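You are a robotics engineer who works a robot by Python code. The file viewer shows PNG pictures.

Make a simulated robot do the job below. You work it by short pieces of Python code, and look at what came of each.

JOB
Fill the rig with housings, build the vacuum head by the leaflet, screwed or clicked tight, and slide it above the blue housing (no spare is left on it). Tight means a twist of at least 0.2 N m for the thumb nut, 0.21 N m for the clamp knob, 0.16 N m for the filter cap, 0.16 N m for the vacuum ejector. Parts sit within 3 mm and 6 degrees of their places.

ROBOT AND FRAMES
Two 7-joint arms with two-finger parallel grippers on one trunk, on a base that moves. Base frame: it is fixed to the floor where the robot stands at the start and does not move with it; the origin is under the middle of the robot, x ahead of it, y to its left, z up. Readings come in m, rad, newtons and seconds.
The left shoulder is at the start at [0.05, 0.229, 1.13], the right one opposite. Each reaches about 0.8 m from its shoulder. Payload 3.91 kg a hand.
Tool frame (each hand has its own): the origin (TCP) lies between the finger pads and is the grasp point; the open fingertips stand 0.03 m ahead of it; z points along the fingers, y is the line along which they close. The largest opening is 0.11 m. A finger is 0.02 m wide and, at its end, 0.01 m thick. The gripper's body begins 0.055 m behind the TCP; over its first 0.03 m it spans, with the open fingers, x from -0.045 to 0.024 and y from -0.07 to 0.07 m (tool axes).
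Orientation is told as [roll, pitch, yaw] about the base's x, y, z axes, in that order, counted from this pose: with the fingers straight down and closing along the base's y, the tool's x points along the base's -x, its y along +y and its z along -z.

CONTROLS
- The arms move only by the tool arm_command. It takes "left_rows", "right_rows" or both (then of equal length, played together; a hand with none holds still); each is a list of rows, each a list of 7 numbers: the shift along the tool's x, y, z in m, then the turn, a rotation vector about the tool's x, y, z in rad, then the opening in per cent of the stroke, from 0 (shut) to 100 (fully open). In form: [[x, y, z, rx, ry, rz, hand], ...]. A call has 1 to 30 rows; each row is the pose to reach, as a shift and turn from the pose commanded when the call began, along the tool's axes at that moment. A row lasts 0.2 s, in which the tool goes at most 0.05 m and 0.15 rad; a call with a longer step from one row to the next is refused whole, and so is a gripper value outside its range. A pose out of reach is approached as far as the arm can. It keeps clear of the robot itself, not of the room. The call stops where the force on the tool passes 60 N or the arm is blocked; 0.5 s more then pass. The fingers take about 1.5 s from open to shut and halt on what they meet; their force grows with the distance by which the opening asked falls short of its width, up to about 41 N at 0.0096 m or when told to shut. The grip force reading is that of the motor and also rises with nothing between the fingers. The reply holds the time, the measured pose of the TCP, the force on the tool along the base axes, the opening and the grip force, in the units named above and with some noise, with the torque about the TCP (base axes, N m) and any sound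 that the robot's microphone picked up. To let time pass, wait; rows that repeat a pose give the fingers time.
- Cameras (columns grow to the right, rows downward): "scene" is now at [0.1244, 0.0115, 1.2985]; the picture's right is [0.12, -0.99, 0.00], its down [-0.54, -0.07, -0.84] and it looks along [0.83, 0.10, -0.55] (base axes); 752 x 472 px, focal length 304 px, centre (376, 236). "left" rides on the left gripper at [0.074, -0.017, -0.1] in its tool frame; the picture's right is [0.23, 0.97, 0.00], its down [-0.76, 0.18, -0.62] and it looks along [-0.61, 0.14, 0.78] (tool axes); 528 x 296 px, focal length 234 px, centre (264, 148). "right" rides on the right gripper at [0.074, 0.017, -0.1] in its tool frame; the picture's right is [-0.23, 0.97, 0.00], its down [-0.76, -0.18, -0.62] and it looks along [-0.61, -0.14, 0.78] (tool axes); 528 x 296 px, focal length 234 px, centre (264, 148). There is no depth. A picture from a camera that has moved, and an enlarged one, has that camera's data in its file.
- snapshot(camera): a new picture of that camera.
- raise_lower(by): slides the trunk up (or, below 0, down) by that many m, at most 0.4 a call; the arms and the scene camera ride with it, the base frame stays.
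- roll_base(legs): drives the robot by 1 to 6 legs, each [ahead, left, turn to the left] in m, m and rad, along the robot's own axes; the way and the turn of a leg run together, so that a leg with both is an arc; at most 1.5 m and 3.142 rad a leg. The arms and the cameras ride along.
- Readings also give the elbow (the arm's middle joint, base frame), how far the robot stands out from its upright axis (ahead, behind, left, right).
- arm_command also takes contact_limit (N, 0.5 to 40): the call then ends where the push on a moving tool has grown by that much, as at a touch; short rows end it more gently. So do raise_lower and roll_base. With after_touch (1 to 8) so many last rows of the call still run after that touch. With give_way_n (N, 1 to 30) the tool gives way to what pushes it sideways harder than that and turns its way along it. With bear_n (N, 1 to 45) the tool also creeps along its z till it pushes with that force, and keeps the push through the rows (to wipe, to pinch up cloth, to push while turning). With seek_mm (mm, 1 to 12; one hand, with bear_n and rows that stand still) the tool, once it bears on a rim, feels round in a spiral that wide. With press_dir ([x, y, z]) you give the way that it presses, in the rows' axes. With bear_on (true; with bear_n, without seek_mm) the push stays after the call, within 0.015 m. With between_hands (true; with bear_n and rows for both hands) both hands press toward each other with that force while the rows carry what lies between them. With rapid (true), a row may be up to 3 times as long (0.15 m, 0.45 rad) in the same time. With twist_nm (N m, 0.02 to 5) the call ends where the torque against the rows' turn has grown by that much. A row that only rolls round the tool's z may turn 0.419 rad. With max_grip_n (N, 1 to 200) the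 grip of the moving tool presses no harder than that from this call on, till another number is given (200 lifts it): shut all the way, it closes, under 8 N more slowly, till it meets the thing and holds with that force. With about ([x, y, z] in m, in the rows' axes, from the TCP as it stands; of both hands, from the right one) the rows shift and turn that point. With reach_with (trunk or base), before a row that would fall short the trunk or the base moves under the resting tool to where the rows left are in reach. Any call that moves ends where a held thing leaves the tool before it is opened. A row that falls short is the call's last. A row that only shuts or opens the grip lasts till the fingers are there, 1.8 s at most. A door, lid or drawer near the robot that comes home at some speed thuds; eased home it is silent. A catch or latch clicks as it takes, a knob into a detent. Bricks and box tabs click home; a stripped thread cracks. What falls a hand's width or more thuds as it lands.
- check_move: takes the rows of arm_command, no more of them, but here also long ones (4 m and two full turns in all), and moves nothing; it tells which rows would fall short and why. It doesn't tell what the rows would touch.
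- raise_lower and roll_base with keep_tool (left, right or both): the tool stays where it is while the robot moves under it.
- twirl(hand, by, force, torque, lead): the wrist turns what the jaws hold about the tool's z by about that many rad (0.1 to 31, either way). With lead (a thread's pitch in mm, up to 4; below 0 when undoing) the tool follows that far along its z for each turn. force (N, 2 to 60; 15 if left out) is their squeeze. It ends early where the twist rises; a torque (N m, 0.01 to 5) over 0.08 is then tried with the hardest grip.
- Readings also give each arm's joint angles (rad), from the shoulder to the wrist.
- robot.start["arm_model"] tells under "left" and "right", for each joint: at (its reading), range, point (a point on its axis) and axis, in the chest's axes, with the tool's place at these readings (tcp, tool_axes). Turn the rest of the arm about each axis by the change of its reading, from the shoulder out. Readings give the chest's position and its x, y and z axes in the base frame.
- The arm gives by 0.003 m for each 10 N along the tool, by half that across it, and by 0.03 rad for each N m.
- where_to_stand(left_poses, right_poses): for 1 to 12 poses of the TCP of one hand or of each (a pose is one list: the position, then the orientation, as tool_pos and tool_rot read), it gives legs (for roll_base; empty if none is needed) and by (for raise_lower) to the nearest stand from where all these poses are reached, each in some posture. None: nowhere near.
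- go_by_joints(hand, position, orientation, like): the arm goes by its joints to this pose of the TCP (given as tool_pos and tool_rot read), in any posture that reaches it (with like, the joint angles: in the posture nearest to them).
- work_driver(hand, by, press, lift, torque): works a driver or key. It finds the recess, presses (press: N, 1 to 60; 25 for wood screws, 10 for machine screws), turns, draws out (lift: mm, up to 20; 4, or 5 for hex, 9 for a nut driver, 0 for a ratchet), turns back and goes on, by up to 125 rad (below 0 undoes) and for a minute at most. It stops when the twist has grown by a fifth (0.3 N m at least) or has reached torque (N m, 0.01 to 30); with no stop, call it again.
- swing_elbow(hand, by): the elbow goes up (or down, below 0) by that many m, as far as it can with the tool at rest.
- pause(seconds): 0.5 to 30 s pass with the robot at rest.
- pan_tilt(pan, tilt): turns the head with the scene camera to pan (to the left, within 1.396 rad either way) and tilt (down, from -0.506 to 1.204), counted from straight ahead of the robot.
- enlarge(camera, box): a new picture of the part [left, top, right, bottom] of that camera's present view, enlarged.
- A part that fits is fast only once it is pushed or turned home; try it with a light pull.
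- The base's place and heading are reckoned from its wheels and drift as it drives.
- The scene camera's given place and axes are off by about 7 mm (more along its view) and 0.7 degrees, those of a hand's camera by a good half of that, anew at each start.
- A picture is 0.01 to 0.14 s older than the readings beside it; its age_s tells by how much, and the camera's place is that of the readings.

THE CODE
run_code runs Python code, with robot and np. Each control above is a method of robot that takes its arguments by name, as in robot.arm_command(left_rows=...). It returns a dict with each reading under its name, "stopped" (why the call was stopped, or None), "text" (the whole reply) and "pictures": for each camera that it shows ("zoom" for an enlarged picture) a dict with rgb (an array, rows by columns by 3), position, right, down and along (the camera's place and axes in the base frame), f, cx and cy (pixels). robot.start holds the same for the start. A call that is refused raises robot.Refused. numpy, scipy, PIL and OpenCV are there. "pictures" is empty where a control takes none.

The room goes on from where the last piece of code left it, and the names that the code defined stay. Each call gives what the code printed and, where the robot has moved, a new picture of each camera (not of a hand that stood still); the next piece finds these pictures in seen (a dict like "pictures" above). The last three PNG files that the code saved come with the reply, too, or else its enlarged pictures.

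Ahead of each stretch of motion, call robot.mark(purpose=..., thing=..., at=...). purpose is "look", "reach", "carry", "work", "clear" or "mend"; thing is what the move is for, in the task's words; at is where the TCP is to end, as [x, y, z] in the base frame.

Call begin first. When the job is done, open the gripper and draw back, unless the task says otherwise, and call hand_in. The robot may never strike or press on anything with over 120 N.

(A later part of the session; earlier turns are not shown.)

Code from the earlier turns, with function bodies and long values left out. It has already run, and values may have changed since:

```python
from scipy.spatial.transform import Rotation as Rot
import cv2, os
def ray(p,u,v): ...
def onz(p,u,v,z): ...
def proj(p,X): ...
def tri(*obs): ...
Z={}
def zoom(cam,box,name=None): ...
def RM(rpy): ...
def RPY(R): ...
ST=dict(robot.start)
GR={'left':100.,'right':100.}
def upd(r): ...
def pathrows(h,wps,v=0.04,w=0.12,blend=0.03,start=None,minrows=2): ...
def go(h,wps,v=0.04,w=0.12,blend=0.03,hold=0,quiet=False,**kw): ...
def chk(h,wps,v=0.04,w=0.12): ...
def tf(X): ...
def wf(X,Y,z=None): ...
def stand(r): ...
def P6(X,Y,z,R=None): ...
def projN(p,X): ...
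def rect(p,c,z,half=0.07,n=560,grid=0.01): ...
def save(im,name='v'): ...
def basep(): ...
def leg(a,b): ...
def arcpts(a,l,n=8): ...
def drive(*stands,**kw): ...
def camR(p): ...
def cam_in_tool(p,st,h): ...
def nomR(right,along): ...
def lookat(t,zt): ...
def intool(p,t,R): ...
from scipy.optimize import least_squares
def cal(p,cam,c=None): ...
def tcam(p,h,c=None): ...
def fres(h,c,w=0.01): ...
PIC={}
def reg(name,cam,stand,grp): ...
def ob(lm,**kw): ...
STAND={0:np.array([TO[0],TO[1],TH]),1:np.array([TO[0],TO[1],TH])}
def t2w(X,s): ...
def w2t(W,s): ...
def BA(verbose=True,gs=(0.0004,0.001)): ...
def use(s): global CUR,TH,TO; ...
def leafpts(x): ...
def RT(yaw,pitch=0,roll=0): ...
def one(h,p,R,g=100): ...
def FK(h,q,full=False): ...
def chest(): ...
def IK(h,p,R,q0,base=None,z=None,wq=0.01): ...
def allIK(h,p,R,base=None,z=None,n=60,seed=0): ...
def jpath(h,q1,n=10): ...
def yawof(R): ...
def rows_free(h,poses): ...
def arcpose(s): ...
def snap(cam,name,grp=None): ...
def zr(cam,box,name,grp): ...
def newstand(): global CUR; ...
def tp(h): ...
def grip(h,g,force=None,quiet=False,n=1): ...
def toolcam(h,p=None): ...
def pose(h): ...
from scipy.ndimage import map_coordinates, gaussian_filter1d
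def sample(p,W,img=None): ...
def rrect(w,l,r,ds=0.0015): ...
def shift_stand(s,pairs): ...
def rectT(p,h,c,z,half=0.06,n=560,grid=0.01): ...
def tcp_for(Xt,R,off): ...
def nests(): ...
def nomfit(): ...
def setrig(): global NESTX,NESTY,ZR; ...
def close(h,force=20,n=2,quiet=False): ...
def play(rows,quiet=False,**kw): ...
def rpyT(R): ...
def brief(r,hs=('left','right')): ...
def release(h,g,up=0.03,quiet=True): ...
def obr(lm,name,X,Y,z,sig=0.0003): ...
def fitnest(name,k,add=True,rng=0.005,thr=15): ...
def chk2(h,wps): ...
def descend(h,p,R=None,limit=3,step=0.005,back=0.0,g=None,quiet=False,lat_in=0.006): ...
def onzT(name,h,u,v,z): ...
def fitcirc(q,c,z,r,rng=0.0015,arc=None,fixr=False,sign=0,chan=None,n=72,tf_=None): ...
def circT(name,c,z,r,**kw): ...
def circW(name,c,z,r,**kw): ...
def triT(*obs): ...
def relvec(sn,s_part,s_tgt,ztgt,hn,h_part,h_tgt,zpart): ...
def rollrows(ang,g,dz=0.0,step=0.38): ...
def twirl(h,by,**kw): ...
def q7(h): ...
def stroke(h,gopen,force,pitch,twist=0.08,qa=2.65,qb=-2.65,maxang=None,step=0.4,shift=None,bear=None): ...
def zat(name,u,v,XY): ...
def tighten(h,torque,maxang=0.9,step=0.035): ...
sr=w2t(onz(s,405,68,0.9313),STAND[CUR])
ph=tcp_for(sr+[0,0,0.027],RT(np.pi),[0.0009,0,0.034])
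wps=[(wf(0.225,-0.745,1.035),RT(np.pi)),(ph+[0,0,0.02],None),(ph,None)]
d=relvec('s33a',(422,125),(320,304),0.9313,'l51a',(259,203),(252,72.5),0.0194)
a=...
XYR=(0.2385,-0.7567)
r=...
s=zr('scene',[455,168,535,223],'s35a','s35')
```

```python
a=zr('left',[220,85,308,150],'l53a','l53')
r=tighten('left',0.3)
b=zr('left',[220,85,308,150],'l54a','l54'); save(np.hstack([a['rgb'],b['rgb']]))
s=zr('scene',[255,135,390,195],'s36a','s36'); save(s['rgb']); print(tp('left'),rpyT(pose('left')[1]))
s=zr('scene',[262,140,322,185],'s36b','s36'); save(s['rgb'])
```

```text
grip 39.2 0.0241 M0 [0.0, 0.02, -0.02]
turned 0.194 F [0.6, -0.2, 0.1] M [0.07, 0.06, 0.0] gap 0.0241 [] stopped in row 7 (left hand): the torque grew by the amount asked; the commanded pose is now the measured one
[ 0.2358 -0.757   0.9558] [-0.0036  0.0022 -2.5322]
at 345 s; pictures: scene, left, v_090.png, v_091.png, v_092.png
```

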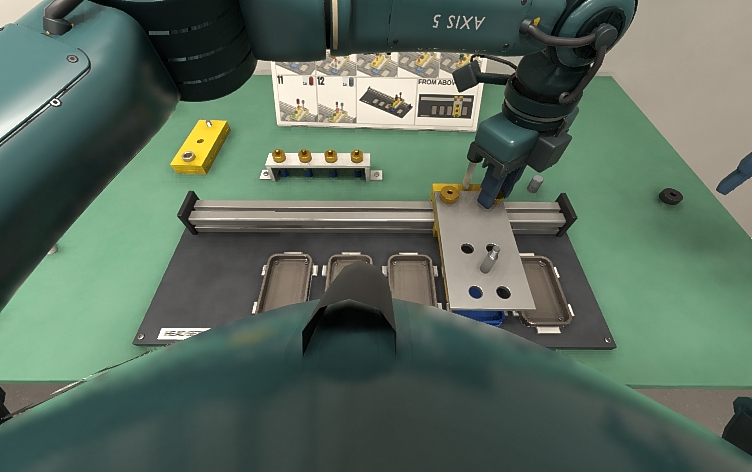

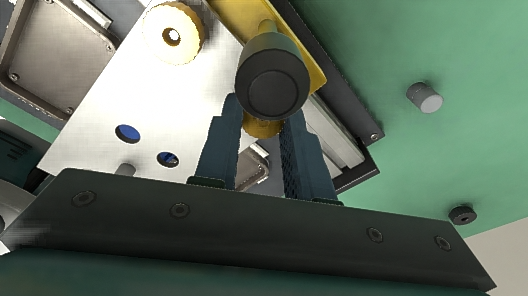

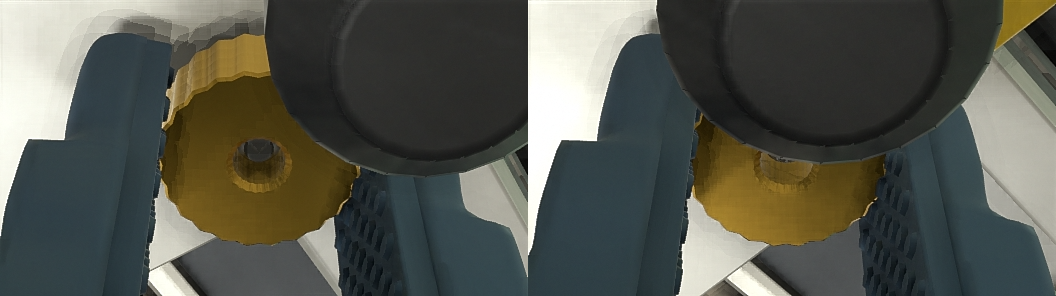

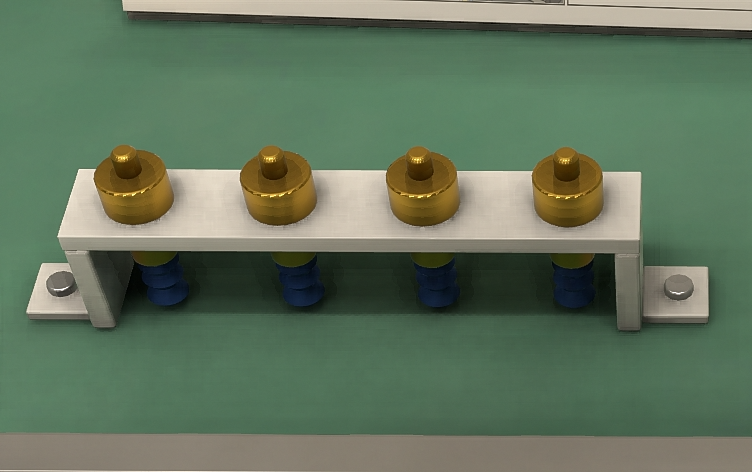

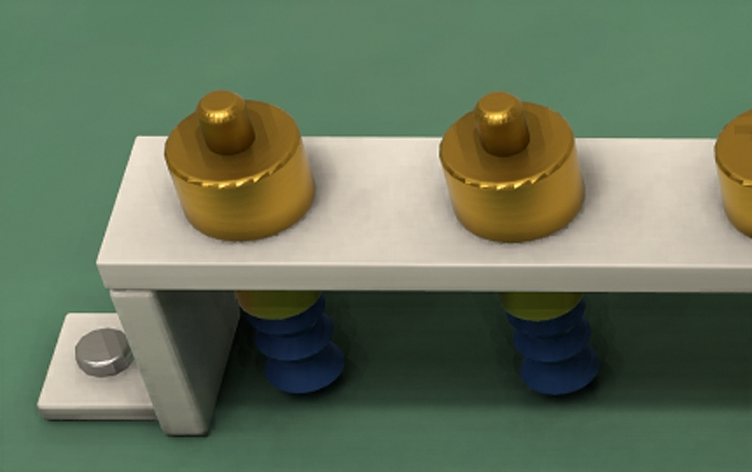

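```python
s=cal(Z['s36b'],'scene'); c0=w2t(onz(s,220,103,0.9075),STAND[CUR]); print(c0)
for nm,uv in dict(flange_top=(234,142),flange_bot=(248,198),lip=(304,366),shank_end=(283,290)).items(): print(nm,zat('s36b',*uv,c0[:2]))
s=cal(Z['s36a'],'scene'); CUPS=[w2t(onz(s,u,v,0.9075),STAND[CUR])[:2] for u,v in [(124,152),(271,153),(418,154),(566,154.5)]]; print(CUPS)
robot.mark(purpose='clear',thing='thumb nut',at=[float(x) for x in wf(0.236,-0.757,1.04)])
r=play({'left':[[0,0,0,0,0,0,29.]]},True)
p=pose('left')[0]; Rg=RT(1.57); c=CUPS[3]
wps=[(p+[0,0,0.085],None,30),(wf(0.27,-0.68,1.05),RT(2.9),34),(wf(c[0]-0.01,c[1]-0.01,1.0),RT(1.8),36),(wf(c[0],c[1],0.955),Rg,36)]
t=chk2('left',wps+[(wf(c[0],c[1],0.918),Rg)]); print(t)
if t.startswith('every'):
    robot.mark(purpose='reach',thing='suction cup',at=[float(x) for x in wf(c[0],c[1],0.919)])
    r=go('left',wps,v=0.04,w=0.135,hold=1)
    a=zr('left',[205,60,325,150],'l55a','l55'); s=zr('scene',[425,175,545,320],'s37a','s37')
    save(np.hstack([rectT(a,'left',(0,0),tp('left')[2]-0.8995,0.025,n=400,grid=0.005),rectT(a,'left',(0,0),tp('left')[2]-0.9075,0.025,n=400,grid=0.005)])); save(s['rgb'])
```

```text
[ 0.361  -0.4236  0.9075]
flange_top (0.8995, 0.0002)
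flange_bot (0.8881, 0.0005)
lip (0.8503, 0.0003)
shank_end (0.8677, 0.0003)
[array([ 0.3608, -0.4239]), array([ 0.3607, -0.4687]), array([ 0.3606, -0.5135]), array([ 0.3607, -0.5585])]
every row is in reach
t 350.3 stopped: 
  left F [0.2, 0.2, 0.1] M [-0.03, 0.01, 0.0] gap 0.0394 g 0.0 q [1.63, 0.232, -1.578, 1.269, -1.515, 1.593, -0.529]
   at [ 0.3619 -0.5577  0.9556] rpy [-0.0024  0.0009  1.5716] | minus commanded mm [1.2 0.9 0.6] mrad [-2.3  0.9  2.1]
at 350 s; pictures: scene, left, v_093.png, v_094.png
```

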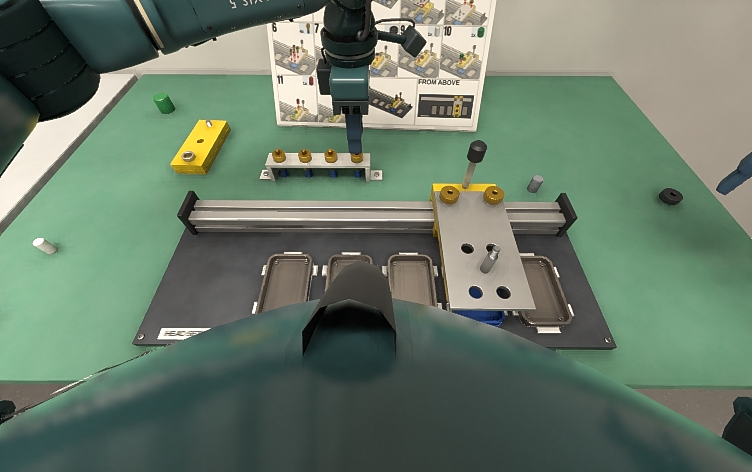

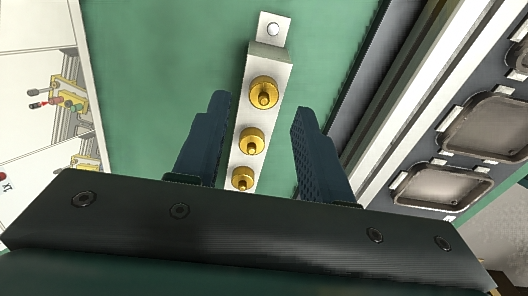

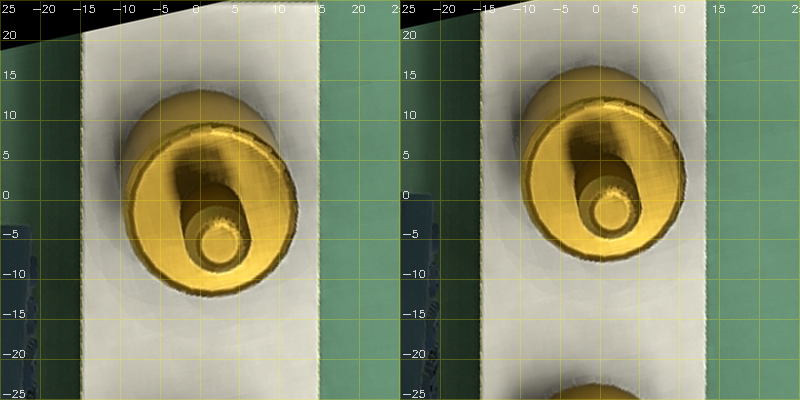

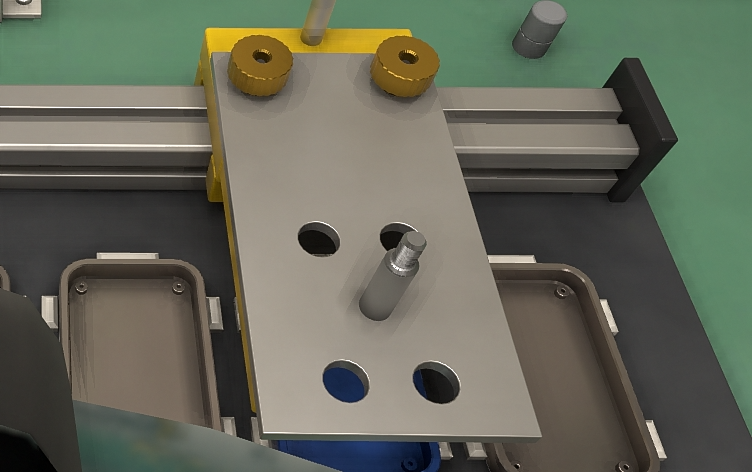

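```python
ZP=0.9186; HOLES={}
for nm,(sx,sy) in dict(fl=(1,1),fr=(1,-1),nl=(-1,1),nr=(-1,-1)).items():
    HOLES[nm]=circW('s37a',(0.1268+0.03*sx,-0.7262+0.016*sy),ZP,0.008,rng=0.002)[0]
print('post',w2t(onz(cal(Z['s37a'],'scene'),414,241,0.965),STAND[CUR]))
def pick_cup(name_hover):
    zt=tp('left')[2]-0.8995
    c1,_=circT(name_hover,(0,0),zt,0.0105,rng=0.003,arc=(1.2,5.1))
    p,R=pose('left'); tg=p+R@np.array([c1[0],c1[1],zt]); tg[2]=0.9205; Rg=RT(yawof(R))
    r=go('left',[(tg+[0,0,0.02],Rg,32),(tg,Rg,30)],v=0.014,blend=0.003,hold=1,quiet=True)
    r=close('left',15); pg=pose('left'); return pg
pg=pick_cup('l55a'); zt=pg[0][2]-0.8995
a=zr('left',[220,85,308,150],'l56a','l56'); cc,_=circT('l56a',(0,0),zt,0.0105,rng=0.002,arc=(1.2,5.1))
save(np.hstack([rectT(a,'left',(0,0),zt,0.02,n=400,grid=0.005),rectT(a,'left',(0,0),zt-0.008,0.02,n=400,grid=0.005)]))
```

```text
s37a table circle z 0.9186 [ 0.1568 -0.7094] r 0.00812 rms 0.05 n 72
s37a table circle z 0.9186 [ 0.1563 -0.7419] r 0.00854 rms 0.18 n 56
s37a table circle z 0.9186 [ 0.0966 -0.709 ] r 0.00817 rms 0.05 n 72
s37a table circle z 0.9186 [ 0.0964 -0.7411] r 0.00814 rms 0.05 n 72
post [ 0.1263 -0.7247  0.965 ]
l55a tool circle z 0.0561 [-0.0014  0.002 ] r 0.01029 rms 0.04 n 72
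t 353.2 stopped: 
  left F [-0.2, 0.8, -0.6] M [0.02, -0.02, 0.04] gap 0.0209 g 12.3 q [1.578, 0.237, -1.609, 1.285, -1.555, 1.543, -0.518]
   at [ 0.3596 -0.5566  0.92  ] rpy [ 0.0056 -0.0002  1.574 ] | minus commanded mm [1.  0.7 0.2] mrad [3.3 0.7 4.5]
l56a tool circle z 0.0205 [0.0003 0.0001] r 0.00965 rms 0.02 n 64
at 353 s; pictures: scene, left, v_095.png
```

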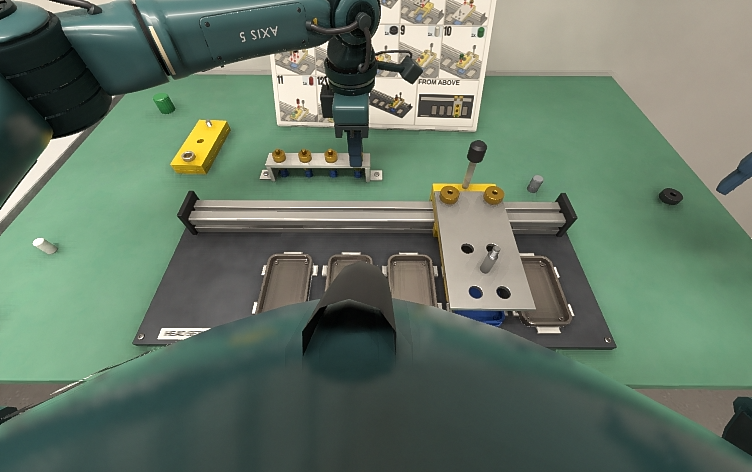

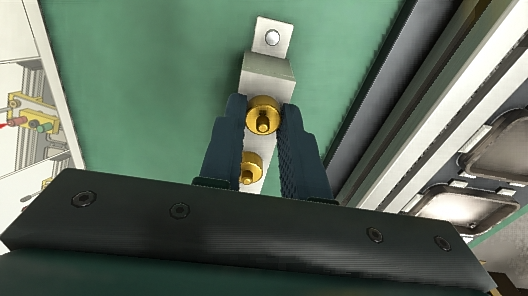

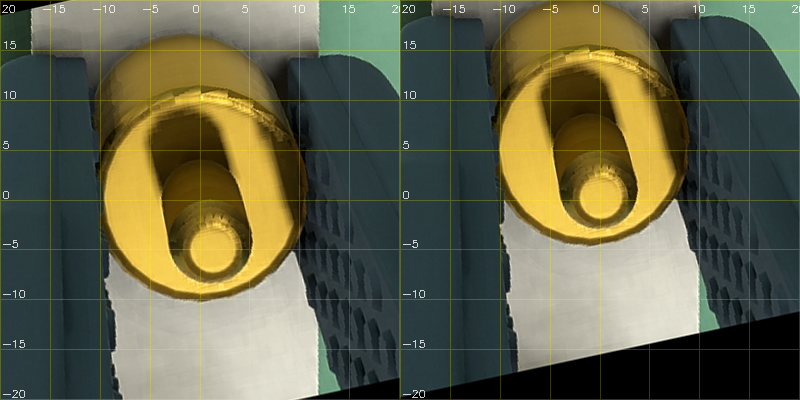

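```python
HOLES['fr']=np.array([0.1566,-0.7415])
LIP=0.0485   # flange top to lip
def carry_cup(hole,yaw,cc,zt):
    robot.mark(purpose='carry',thing='suction cup',at=[float(x) for x in wf(*HOLES[hole],ZP+0.0115+zt)])
    p=pose('left')[0]; t0=tp('left'); Rp=RT(yaw); H=HOLES[hole]
    ph=tcp_for([*H,ZP+0.022],Rp,[cc[0],cc[1],zt+LIP])
    wps=[(p+[0,0,0.062],None),(wf(t0[0]-0.06,t0[1]-0.04,1.03),None),(wf(0.20 if H[0]>0.12 else 0.15,-0.64,1.05),Rp),(wf(H[0]+(0.006 if H[0]>0.12 else -0.004),H[1]+0.003,1.05),Rp),(ph,Rp)]
    t=chk2('left',wps+[(ph-[0,0,0.06],Rp)])
    if not t.startswith('every'): print(t); return None
    return go('left',wps,v=0.036,blend=0.018,hold=1)
def locate(name,circles,rng=0.003,show=True,q=None):
    """hand's true offset from its reading (table axes) from known circles (X,Y,z,r)"""
    cam,st,g=PIC[name]; q0=cal(Z[name],cam); dlt=np.zeros(3); Rz=Rot.from_euler('z',STAND[st][2]).as_matrix()
    ang=np.linspace(0,2*np.pi,60,endpoint=False); N=np.c_[np.cos(ang),np.sin(ang)]
    for R_ in [rng,rng*0.6,0.001,0.0007]:
        q=dict(q0,position=q0['position']+Rz@dlt); UV=[];M=[]
        for k,(X,Y,z,r) in enumerate(circles):
            t=np.arange(-R_-0.0006,R_+0.0006,0.00005); Q=np.array([X,Y])+N[:,None,:]*(r+t)[None,:,None]; W=t2w(np.concatenate([Q,np.full(Q.shape[:2]+(1,),z)],-1),STAND[st])
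            rgb,ok=sample(q,W); S=np.linalg.norm(gaussian_filter1d(rgb,3,axis=1,order=1),axis=-1)
            # take the outermost strong edge
            S[:,np.abs(t)>R_]=0; j=np.array([np.max(np.nonzero((s_>0.45*s_.max())&(s_>=np.roll(s_,1))&(s_>=np.roll(s_,-1)))[0],initial=0) for s_ in S]); good=ok.all(1)&(S.max(1)>0.8)
            for i in np.nonzero(good)[0]: UV.append(projN(q,W[i,j[i]])); M.append(k)
        UV=np.array(UV);M=np.array(M);C=np.array(circles)[M]
        D=np.array(q0['along'])+np.outer((UV[:,0]-q0['cx'])/q0['f'],q0['right'])+np.outer((UV[:,1]-q0['cy'])/q0['f'],q0['down']); D=D@Rz; o=w2t(q0['position'],STAND[st])
        def f(d):
            oo=o+d; P=oo[:2]+D[:,:2]*((C[:,2]-oo[2])/D[:,2])[:,None]; return np.r_[(np.linalg.norm(P-C[:,:2],axis=1)-C[:,3])/0.00012,d[2]/0.0007]
        s=least_squares(f,dlt,loss='cauchy',x_scale=1e-3); dlt=s.x
    inl=np.abs(s.fun[:-1])<2
    print(name,'hand off reading mm',np.round(dlt*1000,2),'inliers',[int((inl&(M==k)).sum()) for k in range(len(circles))])
    if show:
        q=dict(q0,position=q0['position']+Rz@dlt); im=np.ascontiguousarray(Z[name]['rgb']).copy()
        for X,Y,z,r in circles:
            for u,v in projN(q,t2w(np.c_[np.array([X,Y])+r*N[::2],np.full(30,z)],STAND[st])): cv2.circle(im,(int(u),int(v)),1,(255,0,0),-1)
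        save(im)
    return dlt
r=carry_cup('fr',1.92,cc,zt)
a=zr('left',[190,40,400,175],'l57a','l57'); s=zr('scene',[440,190,560,290],'s38a','s38'); save(s['rgb'])
HC=lambda ks:[(*HOLES[k],ZP,0.0081) for k in ks]
dl=locate('l57a',HC(['fr','fl','nr','nl']))
```

```text
t 356.2 stopped: 
  left F [1.2, 0.1, -0.5] M [-0.01, 0.04, -0.01] gap 0.0209 g 12.6 q [1.794, -0.197, -1.508, 1.501, -1.351, 1.604, 0.485]
   at [ 0.1548 -0.7406  1.0104] rpy [-0.0012  0.0013  1.9133] | minus commanded mm [0.  0.  0.5] mrad [ 2.1  2.  -2.2]
l57a hand off reading mm [ 2.21 -1.83 -0.81] inliers [34, 5, 43, 1]
at 356 s; pictures: scene, left, v_096.png, v_097.png
```

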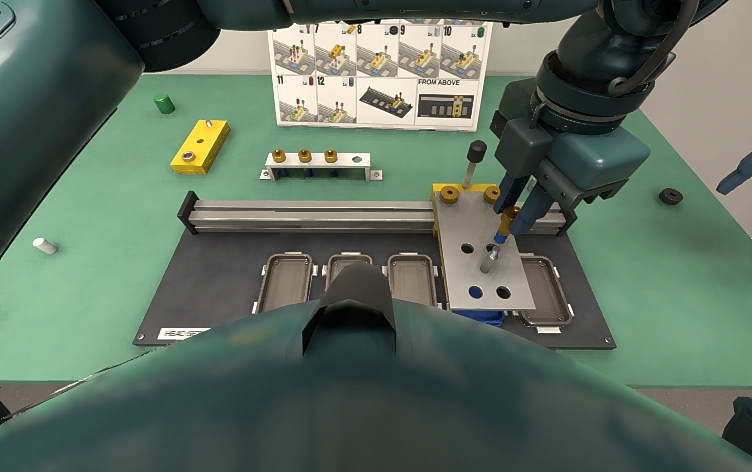

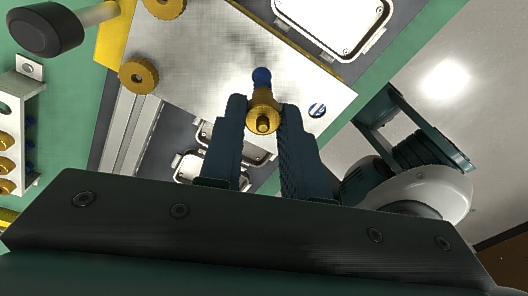

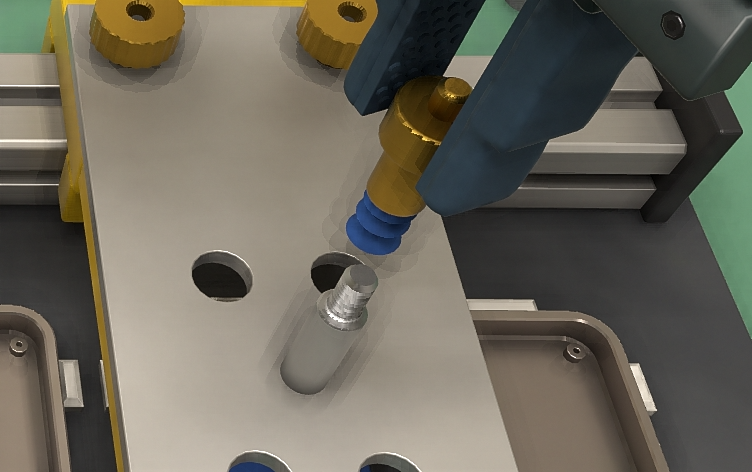

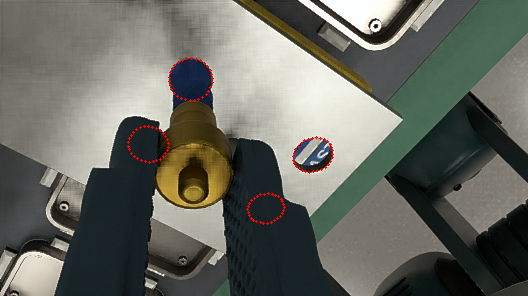

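```python
def part_at(h,dl,off):
    p,R=pose(h); return w2t(p+R@np.array(off,float),STAND[CUR])+dl
lip=part_at('left',dl,[cc[0],cc[1],zt+LIP]); print('lip by hand camera',lip)
s=cal(Z['s38a'],'scene'); print('scene: lip',w2t(onz(s,374,232,lip[2]+0.0005),STAND[CUR]),'nipple',w2t(onz(s,454,88,lip[2]+0.0565),STAND[CUR])); circW('s38a',HOLES['fl'],ZP,0.0081)
def insert_cup(hole,dl,cc,zt,yaw):
    lip=part_at('left',dl,[cc[0],cc[1],zt+LIP]); d=HOLES[hole]-lip[:2]; p=tp('left'); zend=ZP+0.0115+zt-dl[2]
    print('correction mm',np.round(d*1000,2),'expected end',round(zend,4))
    r=descend('left',wf(p[0]+d[0],p[1]+d[1],zend-0.004),RT(yaw),limit=3,step=0.004,lat_in=0.012)
    return tp('left')[2]-zend
dz=insert_cup('fr',dl,cc,zt,1.92); print('dz',dz)
a=zr('left',[190,40,400,175],'l58a','l58'); s=zr('scene',[440,200,560,300],'s39a','s39'); save(a['rgb']); save(s['rgb'])
```

```text
lip by hand camera [ 0.1569 -0.7429  0.9406]
scene: lip [ 0.1561 -0.7427  0.9411] nipple [ 0.1569 -0.7422  0.9971]
s38a table circle z 0.9186 [ 0.1568 -0.7093] r 0.00811 rms 0.06 n 72
correction mm [-0.28  1.36] expected end 0.9514
t 360.1 stopped: stopped in row 16 (left hand): the force on the tool changed by as much as was asked; the commanded pose now l
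  left F [0.4, 0.3, 0.1] M [-0.01, 0.05, 0.03] gap 0.0209 g 12.0 q [1.705, -0.194, -1.611, 1.543, -1.436, 1.508, 0.511]
   at [ 0.1558 -0.7388  0.9534] rpy [-0.0004  0.      1.9209] | minus commanded mm [0. 0. 0.] mrad [0. 0. 0.]
dz 0.001952853170790414
at 360 s; pictures: scene, left, v_098.png, v_099.png
```

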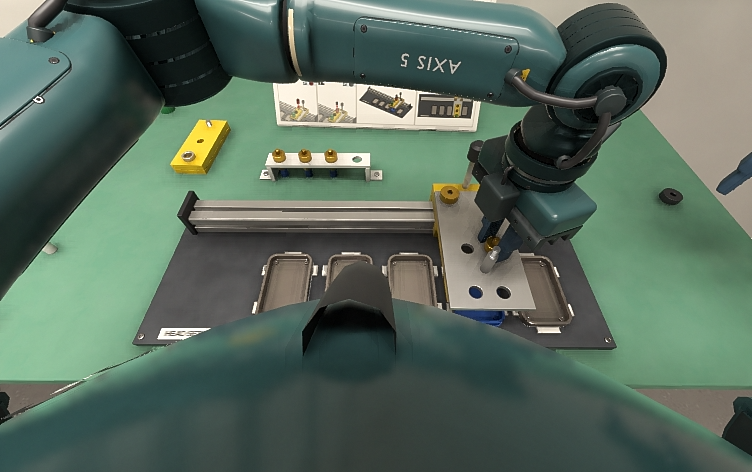

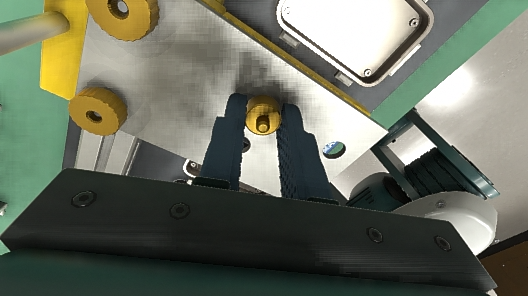

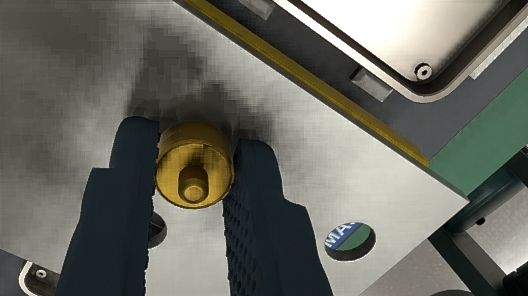

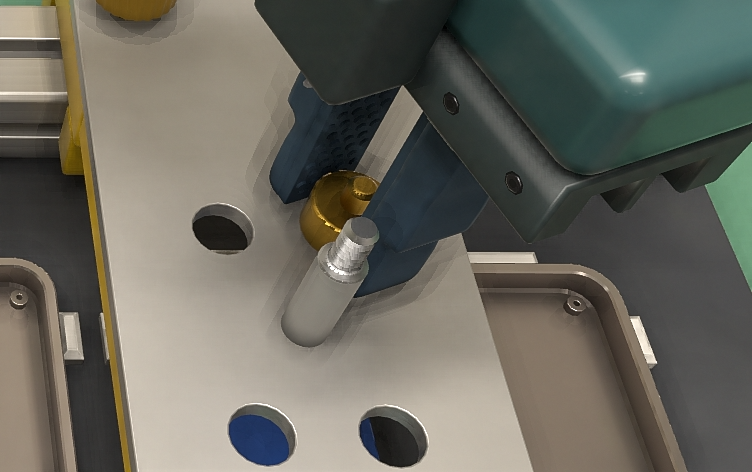

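```python
print(zat('s39a',367,186,HOLES['fr']))
def next_cup(i,yawp,tag):
    t0=tp('left'); robot.mark(purpose='clear',thing='suction cup',at=[float(x) for x in wf(t0[0],t0[1],1.02)])
    r=play({'left':[[0,0,0,0,0,0,26.]]},True)
    p=pose('left')[0]; Rg=RT(yawp); c=CUPS[i]
    wps=[(p+[0,0,0.068],None,27),(wf(0.19,-0.64,1.025),None,32),(wf(c[0]-0.02,c[1]-0.015,0.995),Rg,36),(wf(c[0],c[1],0.955),Rg,36)]
    t=chk2('left',wps+[(wf(c[0],c[1],0.918),Rg)])
    if not t.startswith('every'): print(t); return None
    robot.mark(purpose='reach',thing='suction cup',at=[float(x) for x in wf(c[0],c[1],0.92)])
    r=go('left',wps,v=0.04,w=0.135,blend=0.022,hold=1,quiet=True)
    zr('left',[205,60,325,150],tag+'h',tag+'h'); zr('scene',[440,200,560,310],tag+'s',tag+'s')
    pg=pick_cup(tag+'h'); zt=pg[0][2]-0.8995
    zr('left',[220,85,308,150],tag+'g',tag+'g'); cc,_=circT(tag+'g',(0,0),zt,0.0100,rng=0.002,arc=(1.2,5.1))
    return cc,zt
cc,zt=next_cup(2,1.45,'c2')
if 0.019<ST['left_finger_gap']<0.023 and abs(cc[0])<0.003:
    r=carry_cup('fl',1.22,cc,zt)
    a=zr('left',[190,40,400,175],'l59a','l59'); s=zr('scene',[440,190,560,310],'s40a','s40'); save(s['rgb'])
    dl=locate('l59a',HC(['fl','nr','nl']))
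    print('lip',part_at('left',dl,[cc[0],cc[1],zt+LIP]))
```

```text
(0.9397, 0.0001)
c2h tool circle z 0.0550 [-0.0018  0.0012] r 0.01028 rms 0.05 n 72
t 366.4 stopped: 
  left F [1.4, 0.7, 0.9] M [0.02, -0.05, -0.01] gap 0.0207 g 11.8 q [1.567, 0.368, -1.593, 1.375, -1.569, 1.55, -0.679]
   at [ 0.3597 -0.5114  0.9206] rpy [0.0003 0.0035 1.4513] | minus commanded mm [-0.1  0.2 -0.5] mrad [ 1.1 -0.5  1.5]
c2g tool circle z 0.0211 [0.0001 0.0003] r 0.00975 rms 0.02 n 60
t 369.4 stopped: 
  left F [-0.1, 0.0, -0.1] M [0.01, 0.02, 0.04] gap 0.0207 g 12.8 q [1.765, -0.096, -1.485, 1.623, -1.374, 1.625, -0.182]
   at [ 0.1569 -0.7102  1.0103] rpy [-0.0002  0.0031  1.2226] | minus commanded mm [-0.1 -1.  -0.8] mrad [1.  2.6 4. ]
l59a hand off reading mm [ 1.02 -0.8  -1.28] inliers [31, 0, 38]
lip [ 0.1574 -0.711   0.9394]
at 369 s; pictures: scene, left, v_100.png, v_101.png
```

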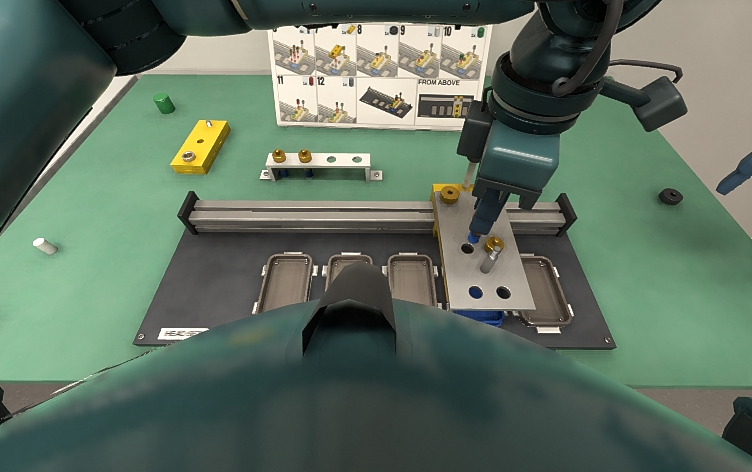

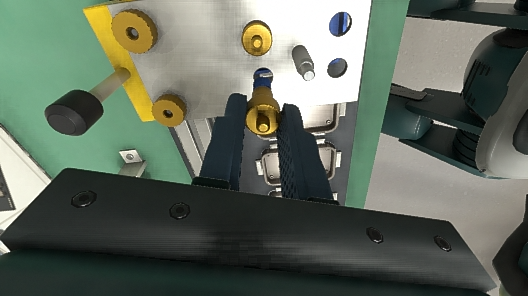

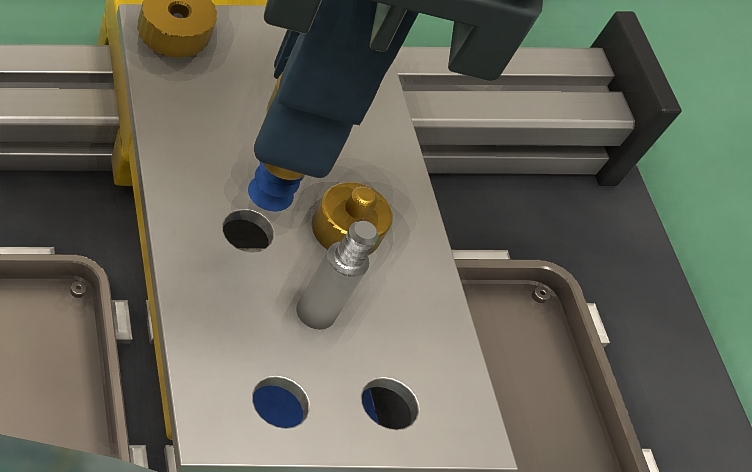

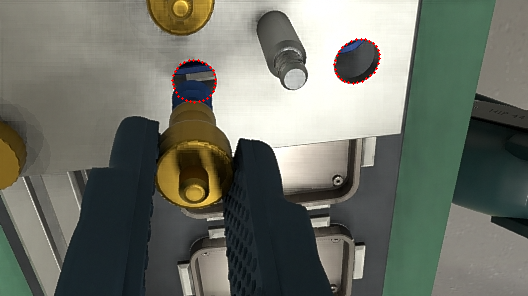

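```python
dz=insert_cup('fl',dl,cc,zt,1.22); print('dz',dz)
if dz<0.004:
    cc,zt=next_cup(1,1.3,'c3')
    if 0.019<ST['left_finger_gap']<0.023 and abs(cc[0])<0.003:
        r=carry_cup('nr',1.22,cc,zt)
        a=zr('left',[150,30,360,165],'l60a','l60'); s=zr('scene',[440,200,560,320],'s41a','s41'); save(Z['c3s']['rgb']); save(s['rgb'])
        dl=locate('l60a',HC(['nr','nl']))
        print('lip',part_at('left',dl,[cc[0],cc[1],zt+LIP]))
```

```text
correction mm [-0.57  1.58] expected end 0.9524
t 372.2 stopped: stopped in row 12 (left hand): the force on the tool changed by as much as was asked; the commanded pose now l
  left F [-0.1, -0.5, -0.1] M [0.01, 0.03, -0.01] gap 0.0207 g 11.8 q [1.709, -0.093, -1.553, 1.658, -1.44, 1.564, -0.164]
   at [ 0.1558 -0.7061  0.9718] rpy [ 0.0004 -0.0052  1.2237] | minus commanded mm [0. 0. 0.] mrad [0. 0. 0.]
dz 0.019345356788498913
at 372 s; pictures: scene, left
```

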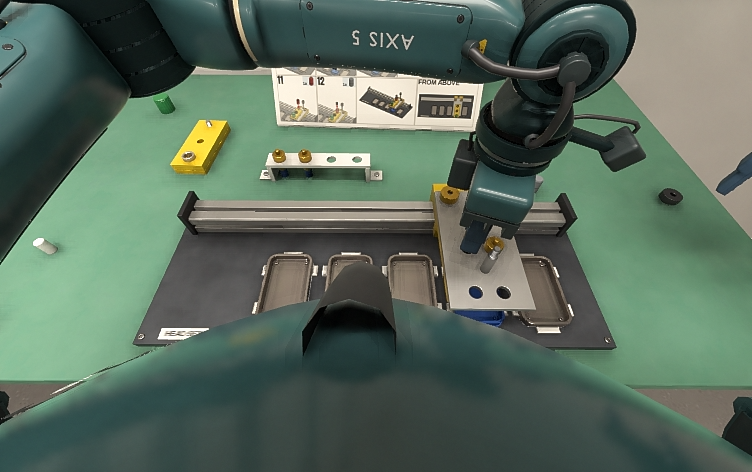

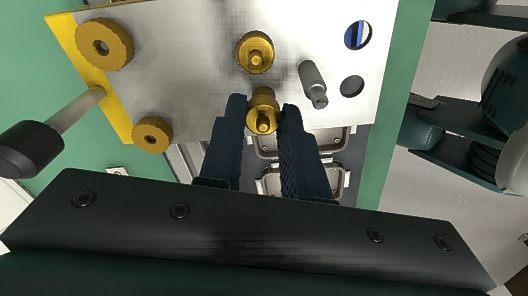

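```python
a=zr('left',[200,10,400,150],'l61a','l61')
dl=locate('l61a',HC(['nr','nl']))
circT('l61a',(0,0),zt,0.0100,rng=0.002,arc=(1.2,5.1))
lip=part_at('left',dl,[cc[0],cc[1],zt+0.03]); print('shank',lip,'hole',HOLES['fl'])
b=zr('left',[230,70,300,140],'l61b','l61'); save(b['rgb'])
```

```text
l61a hand off reading mm [ 1.5  -3.87  5.26] inliers [27, 26]
l61a tool circle z 0.0211 [0.0001 0.0003] r 0.00976 rms 0.06 n 58
shank [ 0.1573 -0.7099  0.926 ] hole [ 0.1568 -0.7094]
at 372 s; pictures: v_102.png, v_103.png
```

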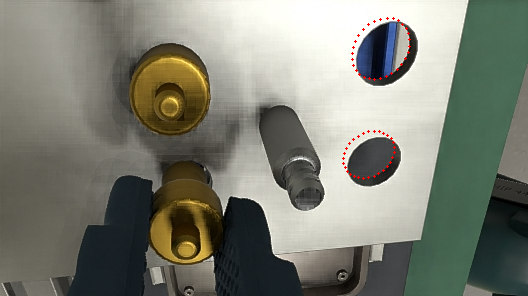

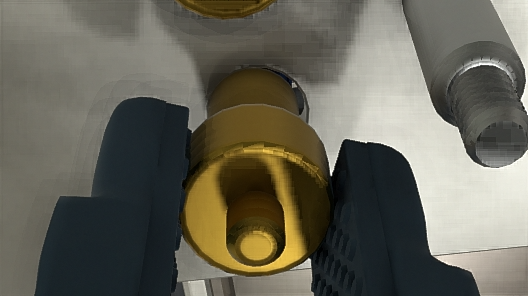

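```python
zp=tp('left')[2]-0.001-ZP
save(np.hstack([rectT(b,'left',(0,0),zp,0.016,n=480,grid=0.002),rectT(a,'left',(0.012,0.04),zp,0.045,n=480,grid=0.005)])); print(zp)
p,R=pose('left')
for k in ['fl','nl','nr']: print(k,R.T@(wf(*HOLES[k],ZP)-p))
```

```text
0.05217802208584177
fl [ 0.0029 -0.0018  0.0532]
nl [0.023  0.0549 0.0529]
nr [0.0533 0.0442 0.0529]
at 372 s; pictures: v_104.png
```

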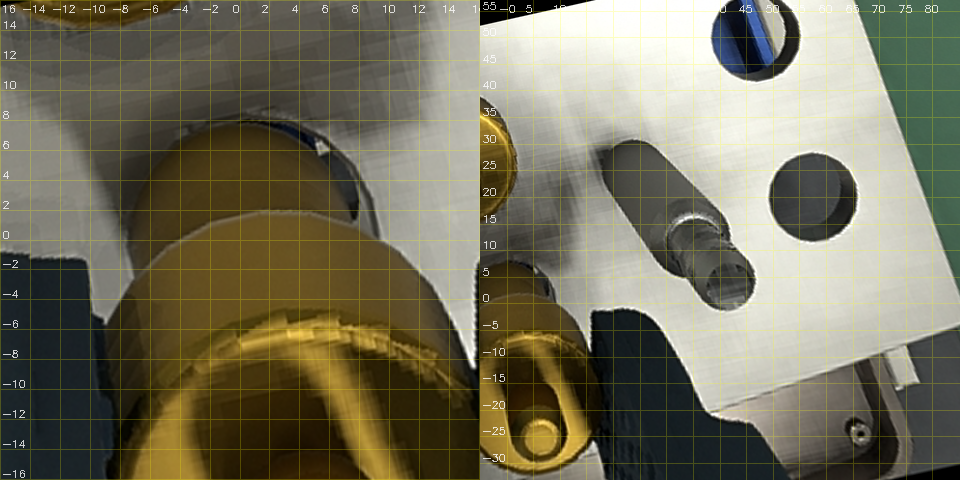

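```python
def slide_in(h,dx,dy,depth,limit=4,step=0.003):
    g=GR[h]; rows=[[dx*0.6,dy*0.6,0,0,0,0,g],[dx,dy,0.0003,0,0,0,g]]+[[dx,dy,float(z),0,0,0,g] for z in np.r_[0.0012,np.arange(0.003,depth+step,step)]]
    return play({h:rows},contact_limit=limit)
r=slide_in('left',0.0,0.0014,0.022)
dz=tp('left')[2]-0.9524; print('dz',dz)
b=zr('left',[230,70,300,140],'l62b','l62')
```

```text
t 375.1 stopped: stopped in row 11 (left hand): the force on the tool changed by as much as was asked; the commanded pose now l
  left F [-0.2, 0.6, 0.4] M [-0.01, -0.01, -0.01] gap 0.0207 g 12.1 q [1.677, -0.091, -1.588, 1.672, -1.473, 1.534, -0.155]
   at [ 0.1549 -0.7063  0.9529] rpy [ 0.0003 -0.0062  1.2244] | minus commanded mm [0. 0. 0.] mrad [0. 0. 0.]
dz 0.000482625593421937
at 375 s; pictures: scene, left, 671_zoom.png
```

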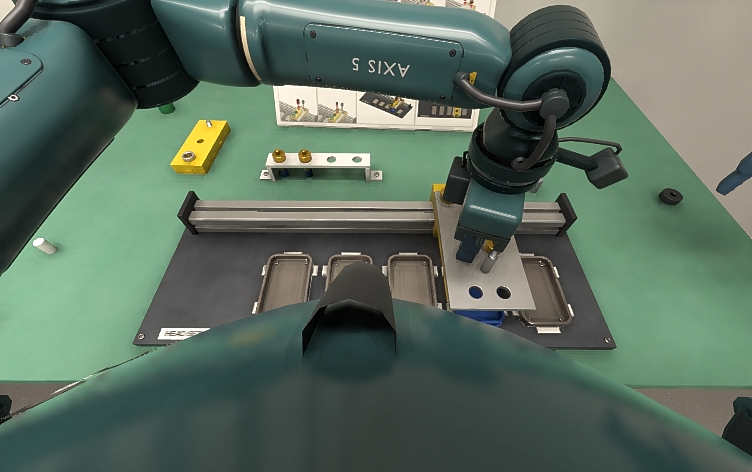

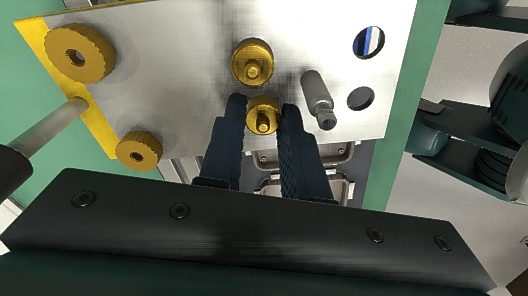

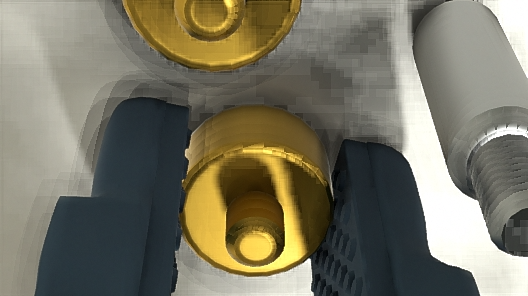

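```python
cc,zt=next_cup(1,1.3,'c3')
if 0.019<ST['left_finger_gap']<0.023 and abs(cc[0])<0.003:
    r=carry_cup('nr',1.22,cc,zt)
    a=zr('left',[150,30,360,165],'l63a','l63'); s=zr('scene',[440,200,560,320],'s41a','s41'); save(s['rgb'])
    dl=locate('l63a',HC(['nr','nl']),rng=0.004)
    print('lip',part_at('left',dl,[cc[0],cc[1],zt+LIP]))
```

```text
c3h tool circle z 0.0539 [ 0.0008 -0.0006] r 0.01282 rms 0.42 n 55
t 381.8 stopped: 
  left F [-4.5, -0.1, 1.5] M [-0.01, 0.13, 0.01] gap 0.0209 g 11.8 q [1.557, 0.469, -1.581, 1.424, -1.58, 1.557, -0.888]
   at [ 0.3613 -0.4734  0.9207] rpy [0.0028 0.0034 1.2947] | minus commanded mm [ 0.3 -3.7 -1.3] mrad [-0.4  9.8 -5.5]
c3g tool circle z 0.0212 [-0.0031  0.0002] r 0.00961 rms 0.22 n 46
at 382 s; pictures: scene, left, 678_zoom.png, 679_zoom.png, 684_zoom.png
```

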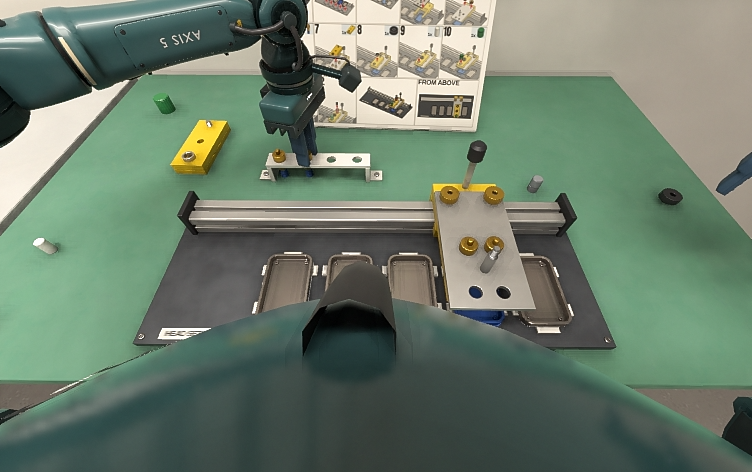

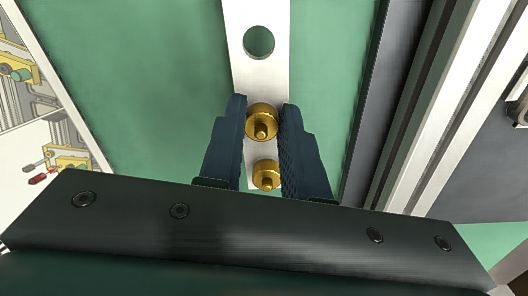

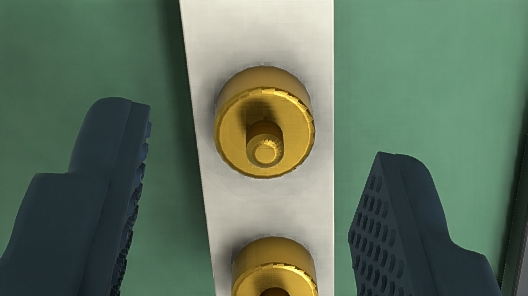

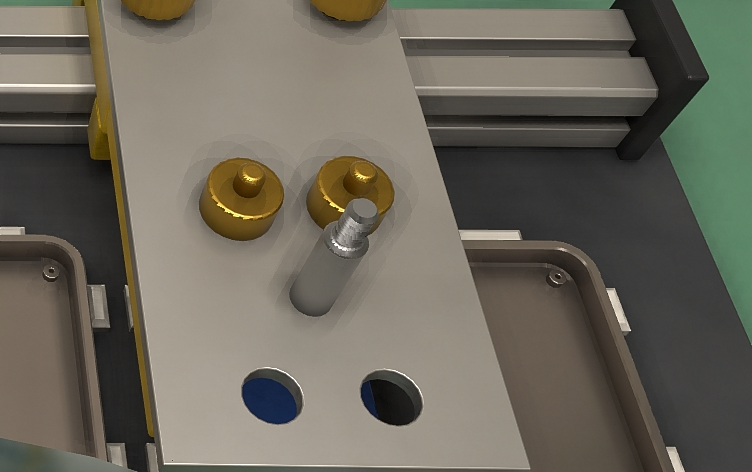

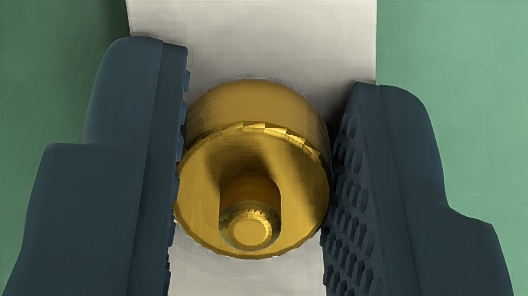

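```python
cc,_=circT('c3g',(-0.0031,0.0002),zt,0.0105,rng=0.0012,arc=(1.2,5.1))
print(onzT('c3g','left',252,233,zt-0.008))
def carry_cup(hole,yaw,cc,zt,ease=(0,0)):
    robot.mark(purpose='carry',thing='suction cup',at=[float(x) for x in wf(*HOLES[hole],ZP+0.0115+zt)])
    t0=tp('left'); Rp=RT(yaw); H=HOLES[hole]
    ph=tcp_for([*H,ZP+0.022],Rp,[cc[0],cc[1],zt+LIP])
    wps=[(wf(t0[0]+ease[0],t0[1]+ease[1],t0[2]+0.004),None),(wf(t0[0]+ease[0],t0[1]+ease[1],t0[2]+0.062),None),(wf(t0[0]-0.06,t0[1]-0.04,1.03),None),(wf(0.20 if H[0]>0.12 else 0.13,-0.64,1.045),Rp),(wf(H[0]+(0.006 if H[0]>0.12 else -0.006),H[1]+0.003,1.045),Rp),(ph,Rp)]
    t=chk2('left',wps+[(ph-[0,0,0.06],Rp)])
    if not t.startswith('every'): print(t); return None
    return go('left',wps,v=0.036,blend=0.018,hold=1)
r=carry_cup('nr',1.22,cc,zt,ease=(-0.001,0))
if r:
    a=zr('left',[150,30,360,165],'l63a','l63'); s=zr('scene',[440,200,560,320],'s41a','s41'); save(s['rgb'])
    dl=locate('l63a',HC(['nr','nl']),rng=0.004); circT('l63a',cc,zt,0.0102,rng=0.0012,arc=(1.2,5.1))
    print('lip',part_at('left',dl,[cc[0],cc[1],zt+LIP]))
```

```text
c3g tool circle z 0.0212 [-0.005   0.0006] r 0.01004 rms 0.10 n 71
[-0.0055  0.0005  0.0132]
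t 385.4 stopped: 
  left F [0.3, 0.3, -0.2] M [-0.02, 0.03, -0.04] gap 0.0209 g 12.6 q [1.813, -0.244, -1.496, 1.648, -1.344, 1.571, -0.014]
   at [ 0.0963 -0.7443  1.0079] rpy [ 0.0005 -0.0079  1.2238] | minus commanded mm [ 0.8 -0.5 -1. ] mrad [ 0.   1.9 -1.6]
l63a hand off reading mm [  0.57   1.28 -11.27] inliers [31, 7]
l63a tool circle z 0.0212 [-0.0062  0.0003] r 0.00965 rms 0.12 n 72
lip [ 0.0986 -0.7381  0.9269]
at 385 s; pictures: scene, left, v_105.png, v_106.png
```

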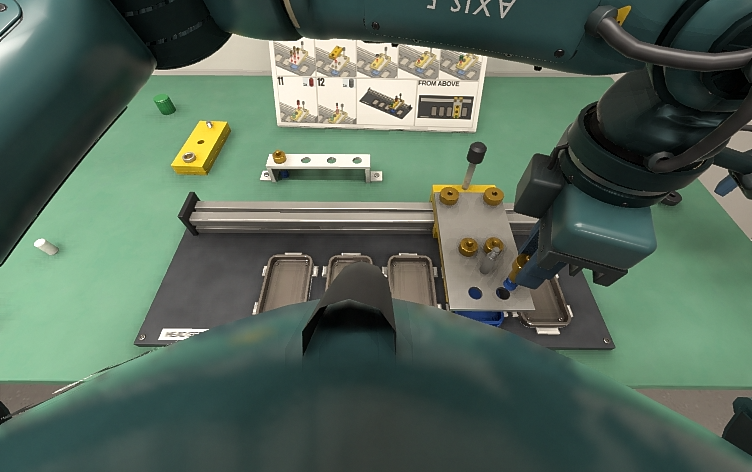

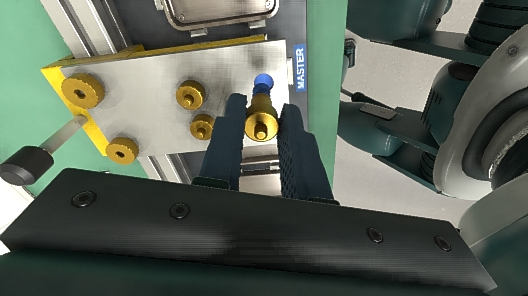

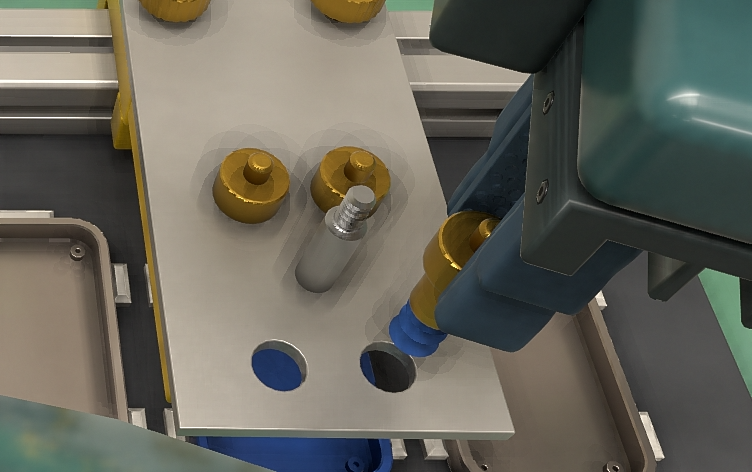

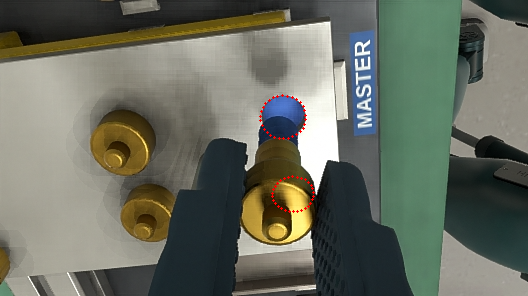

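```python
b=zr('left',[228,66,298,146],'l63b','l63'); s=zr('scene',[485,245,545,305],'s41b','s41'); save(s['rgb'])
zp=tp('left')[2]-0.001-ZP
save(np.hstack([rectT(b,'left',(-0.005,0),zp,0.016,n=400,grid=0.002),rectT(b,'left',(-0.005,0),zt+0.032,0.016,n=400,grid=0.002),rectT(b,'left',(-0.005,0),zt,0.016,n=400,grid=0.002)]))
save(np.hstack([rectT(Z['l59a'],'left',(0,0),0.0211+0.032,0.016,n=400,grid=0.002),rectT(Z['l59a'],'left',(0,0),0.0211,0.016,n=400,grid=0.002)]))
```

```text
at 385 s; pictures: v_107.png, v_108.png, v_109.png
```

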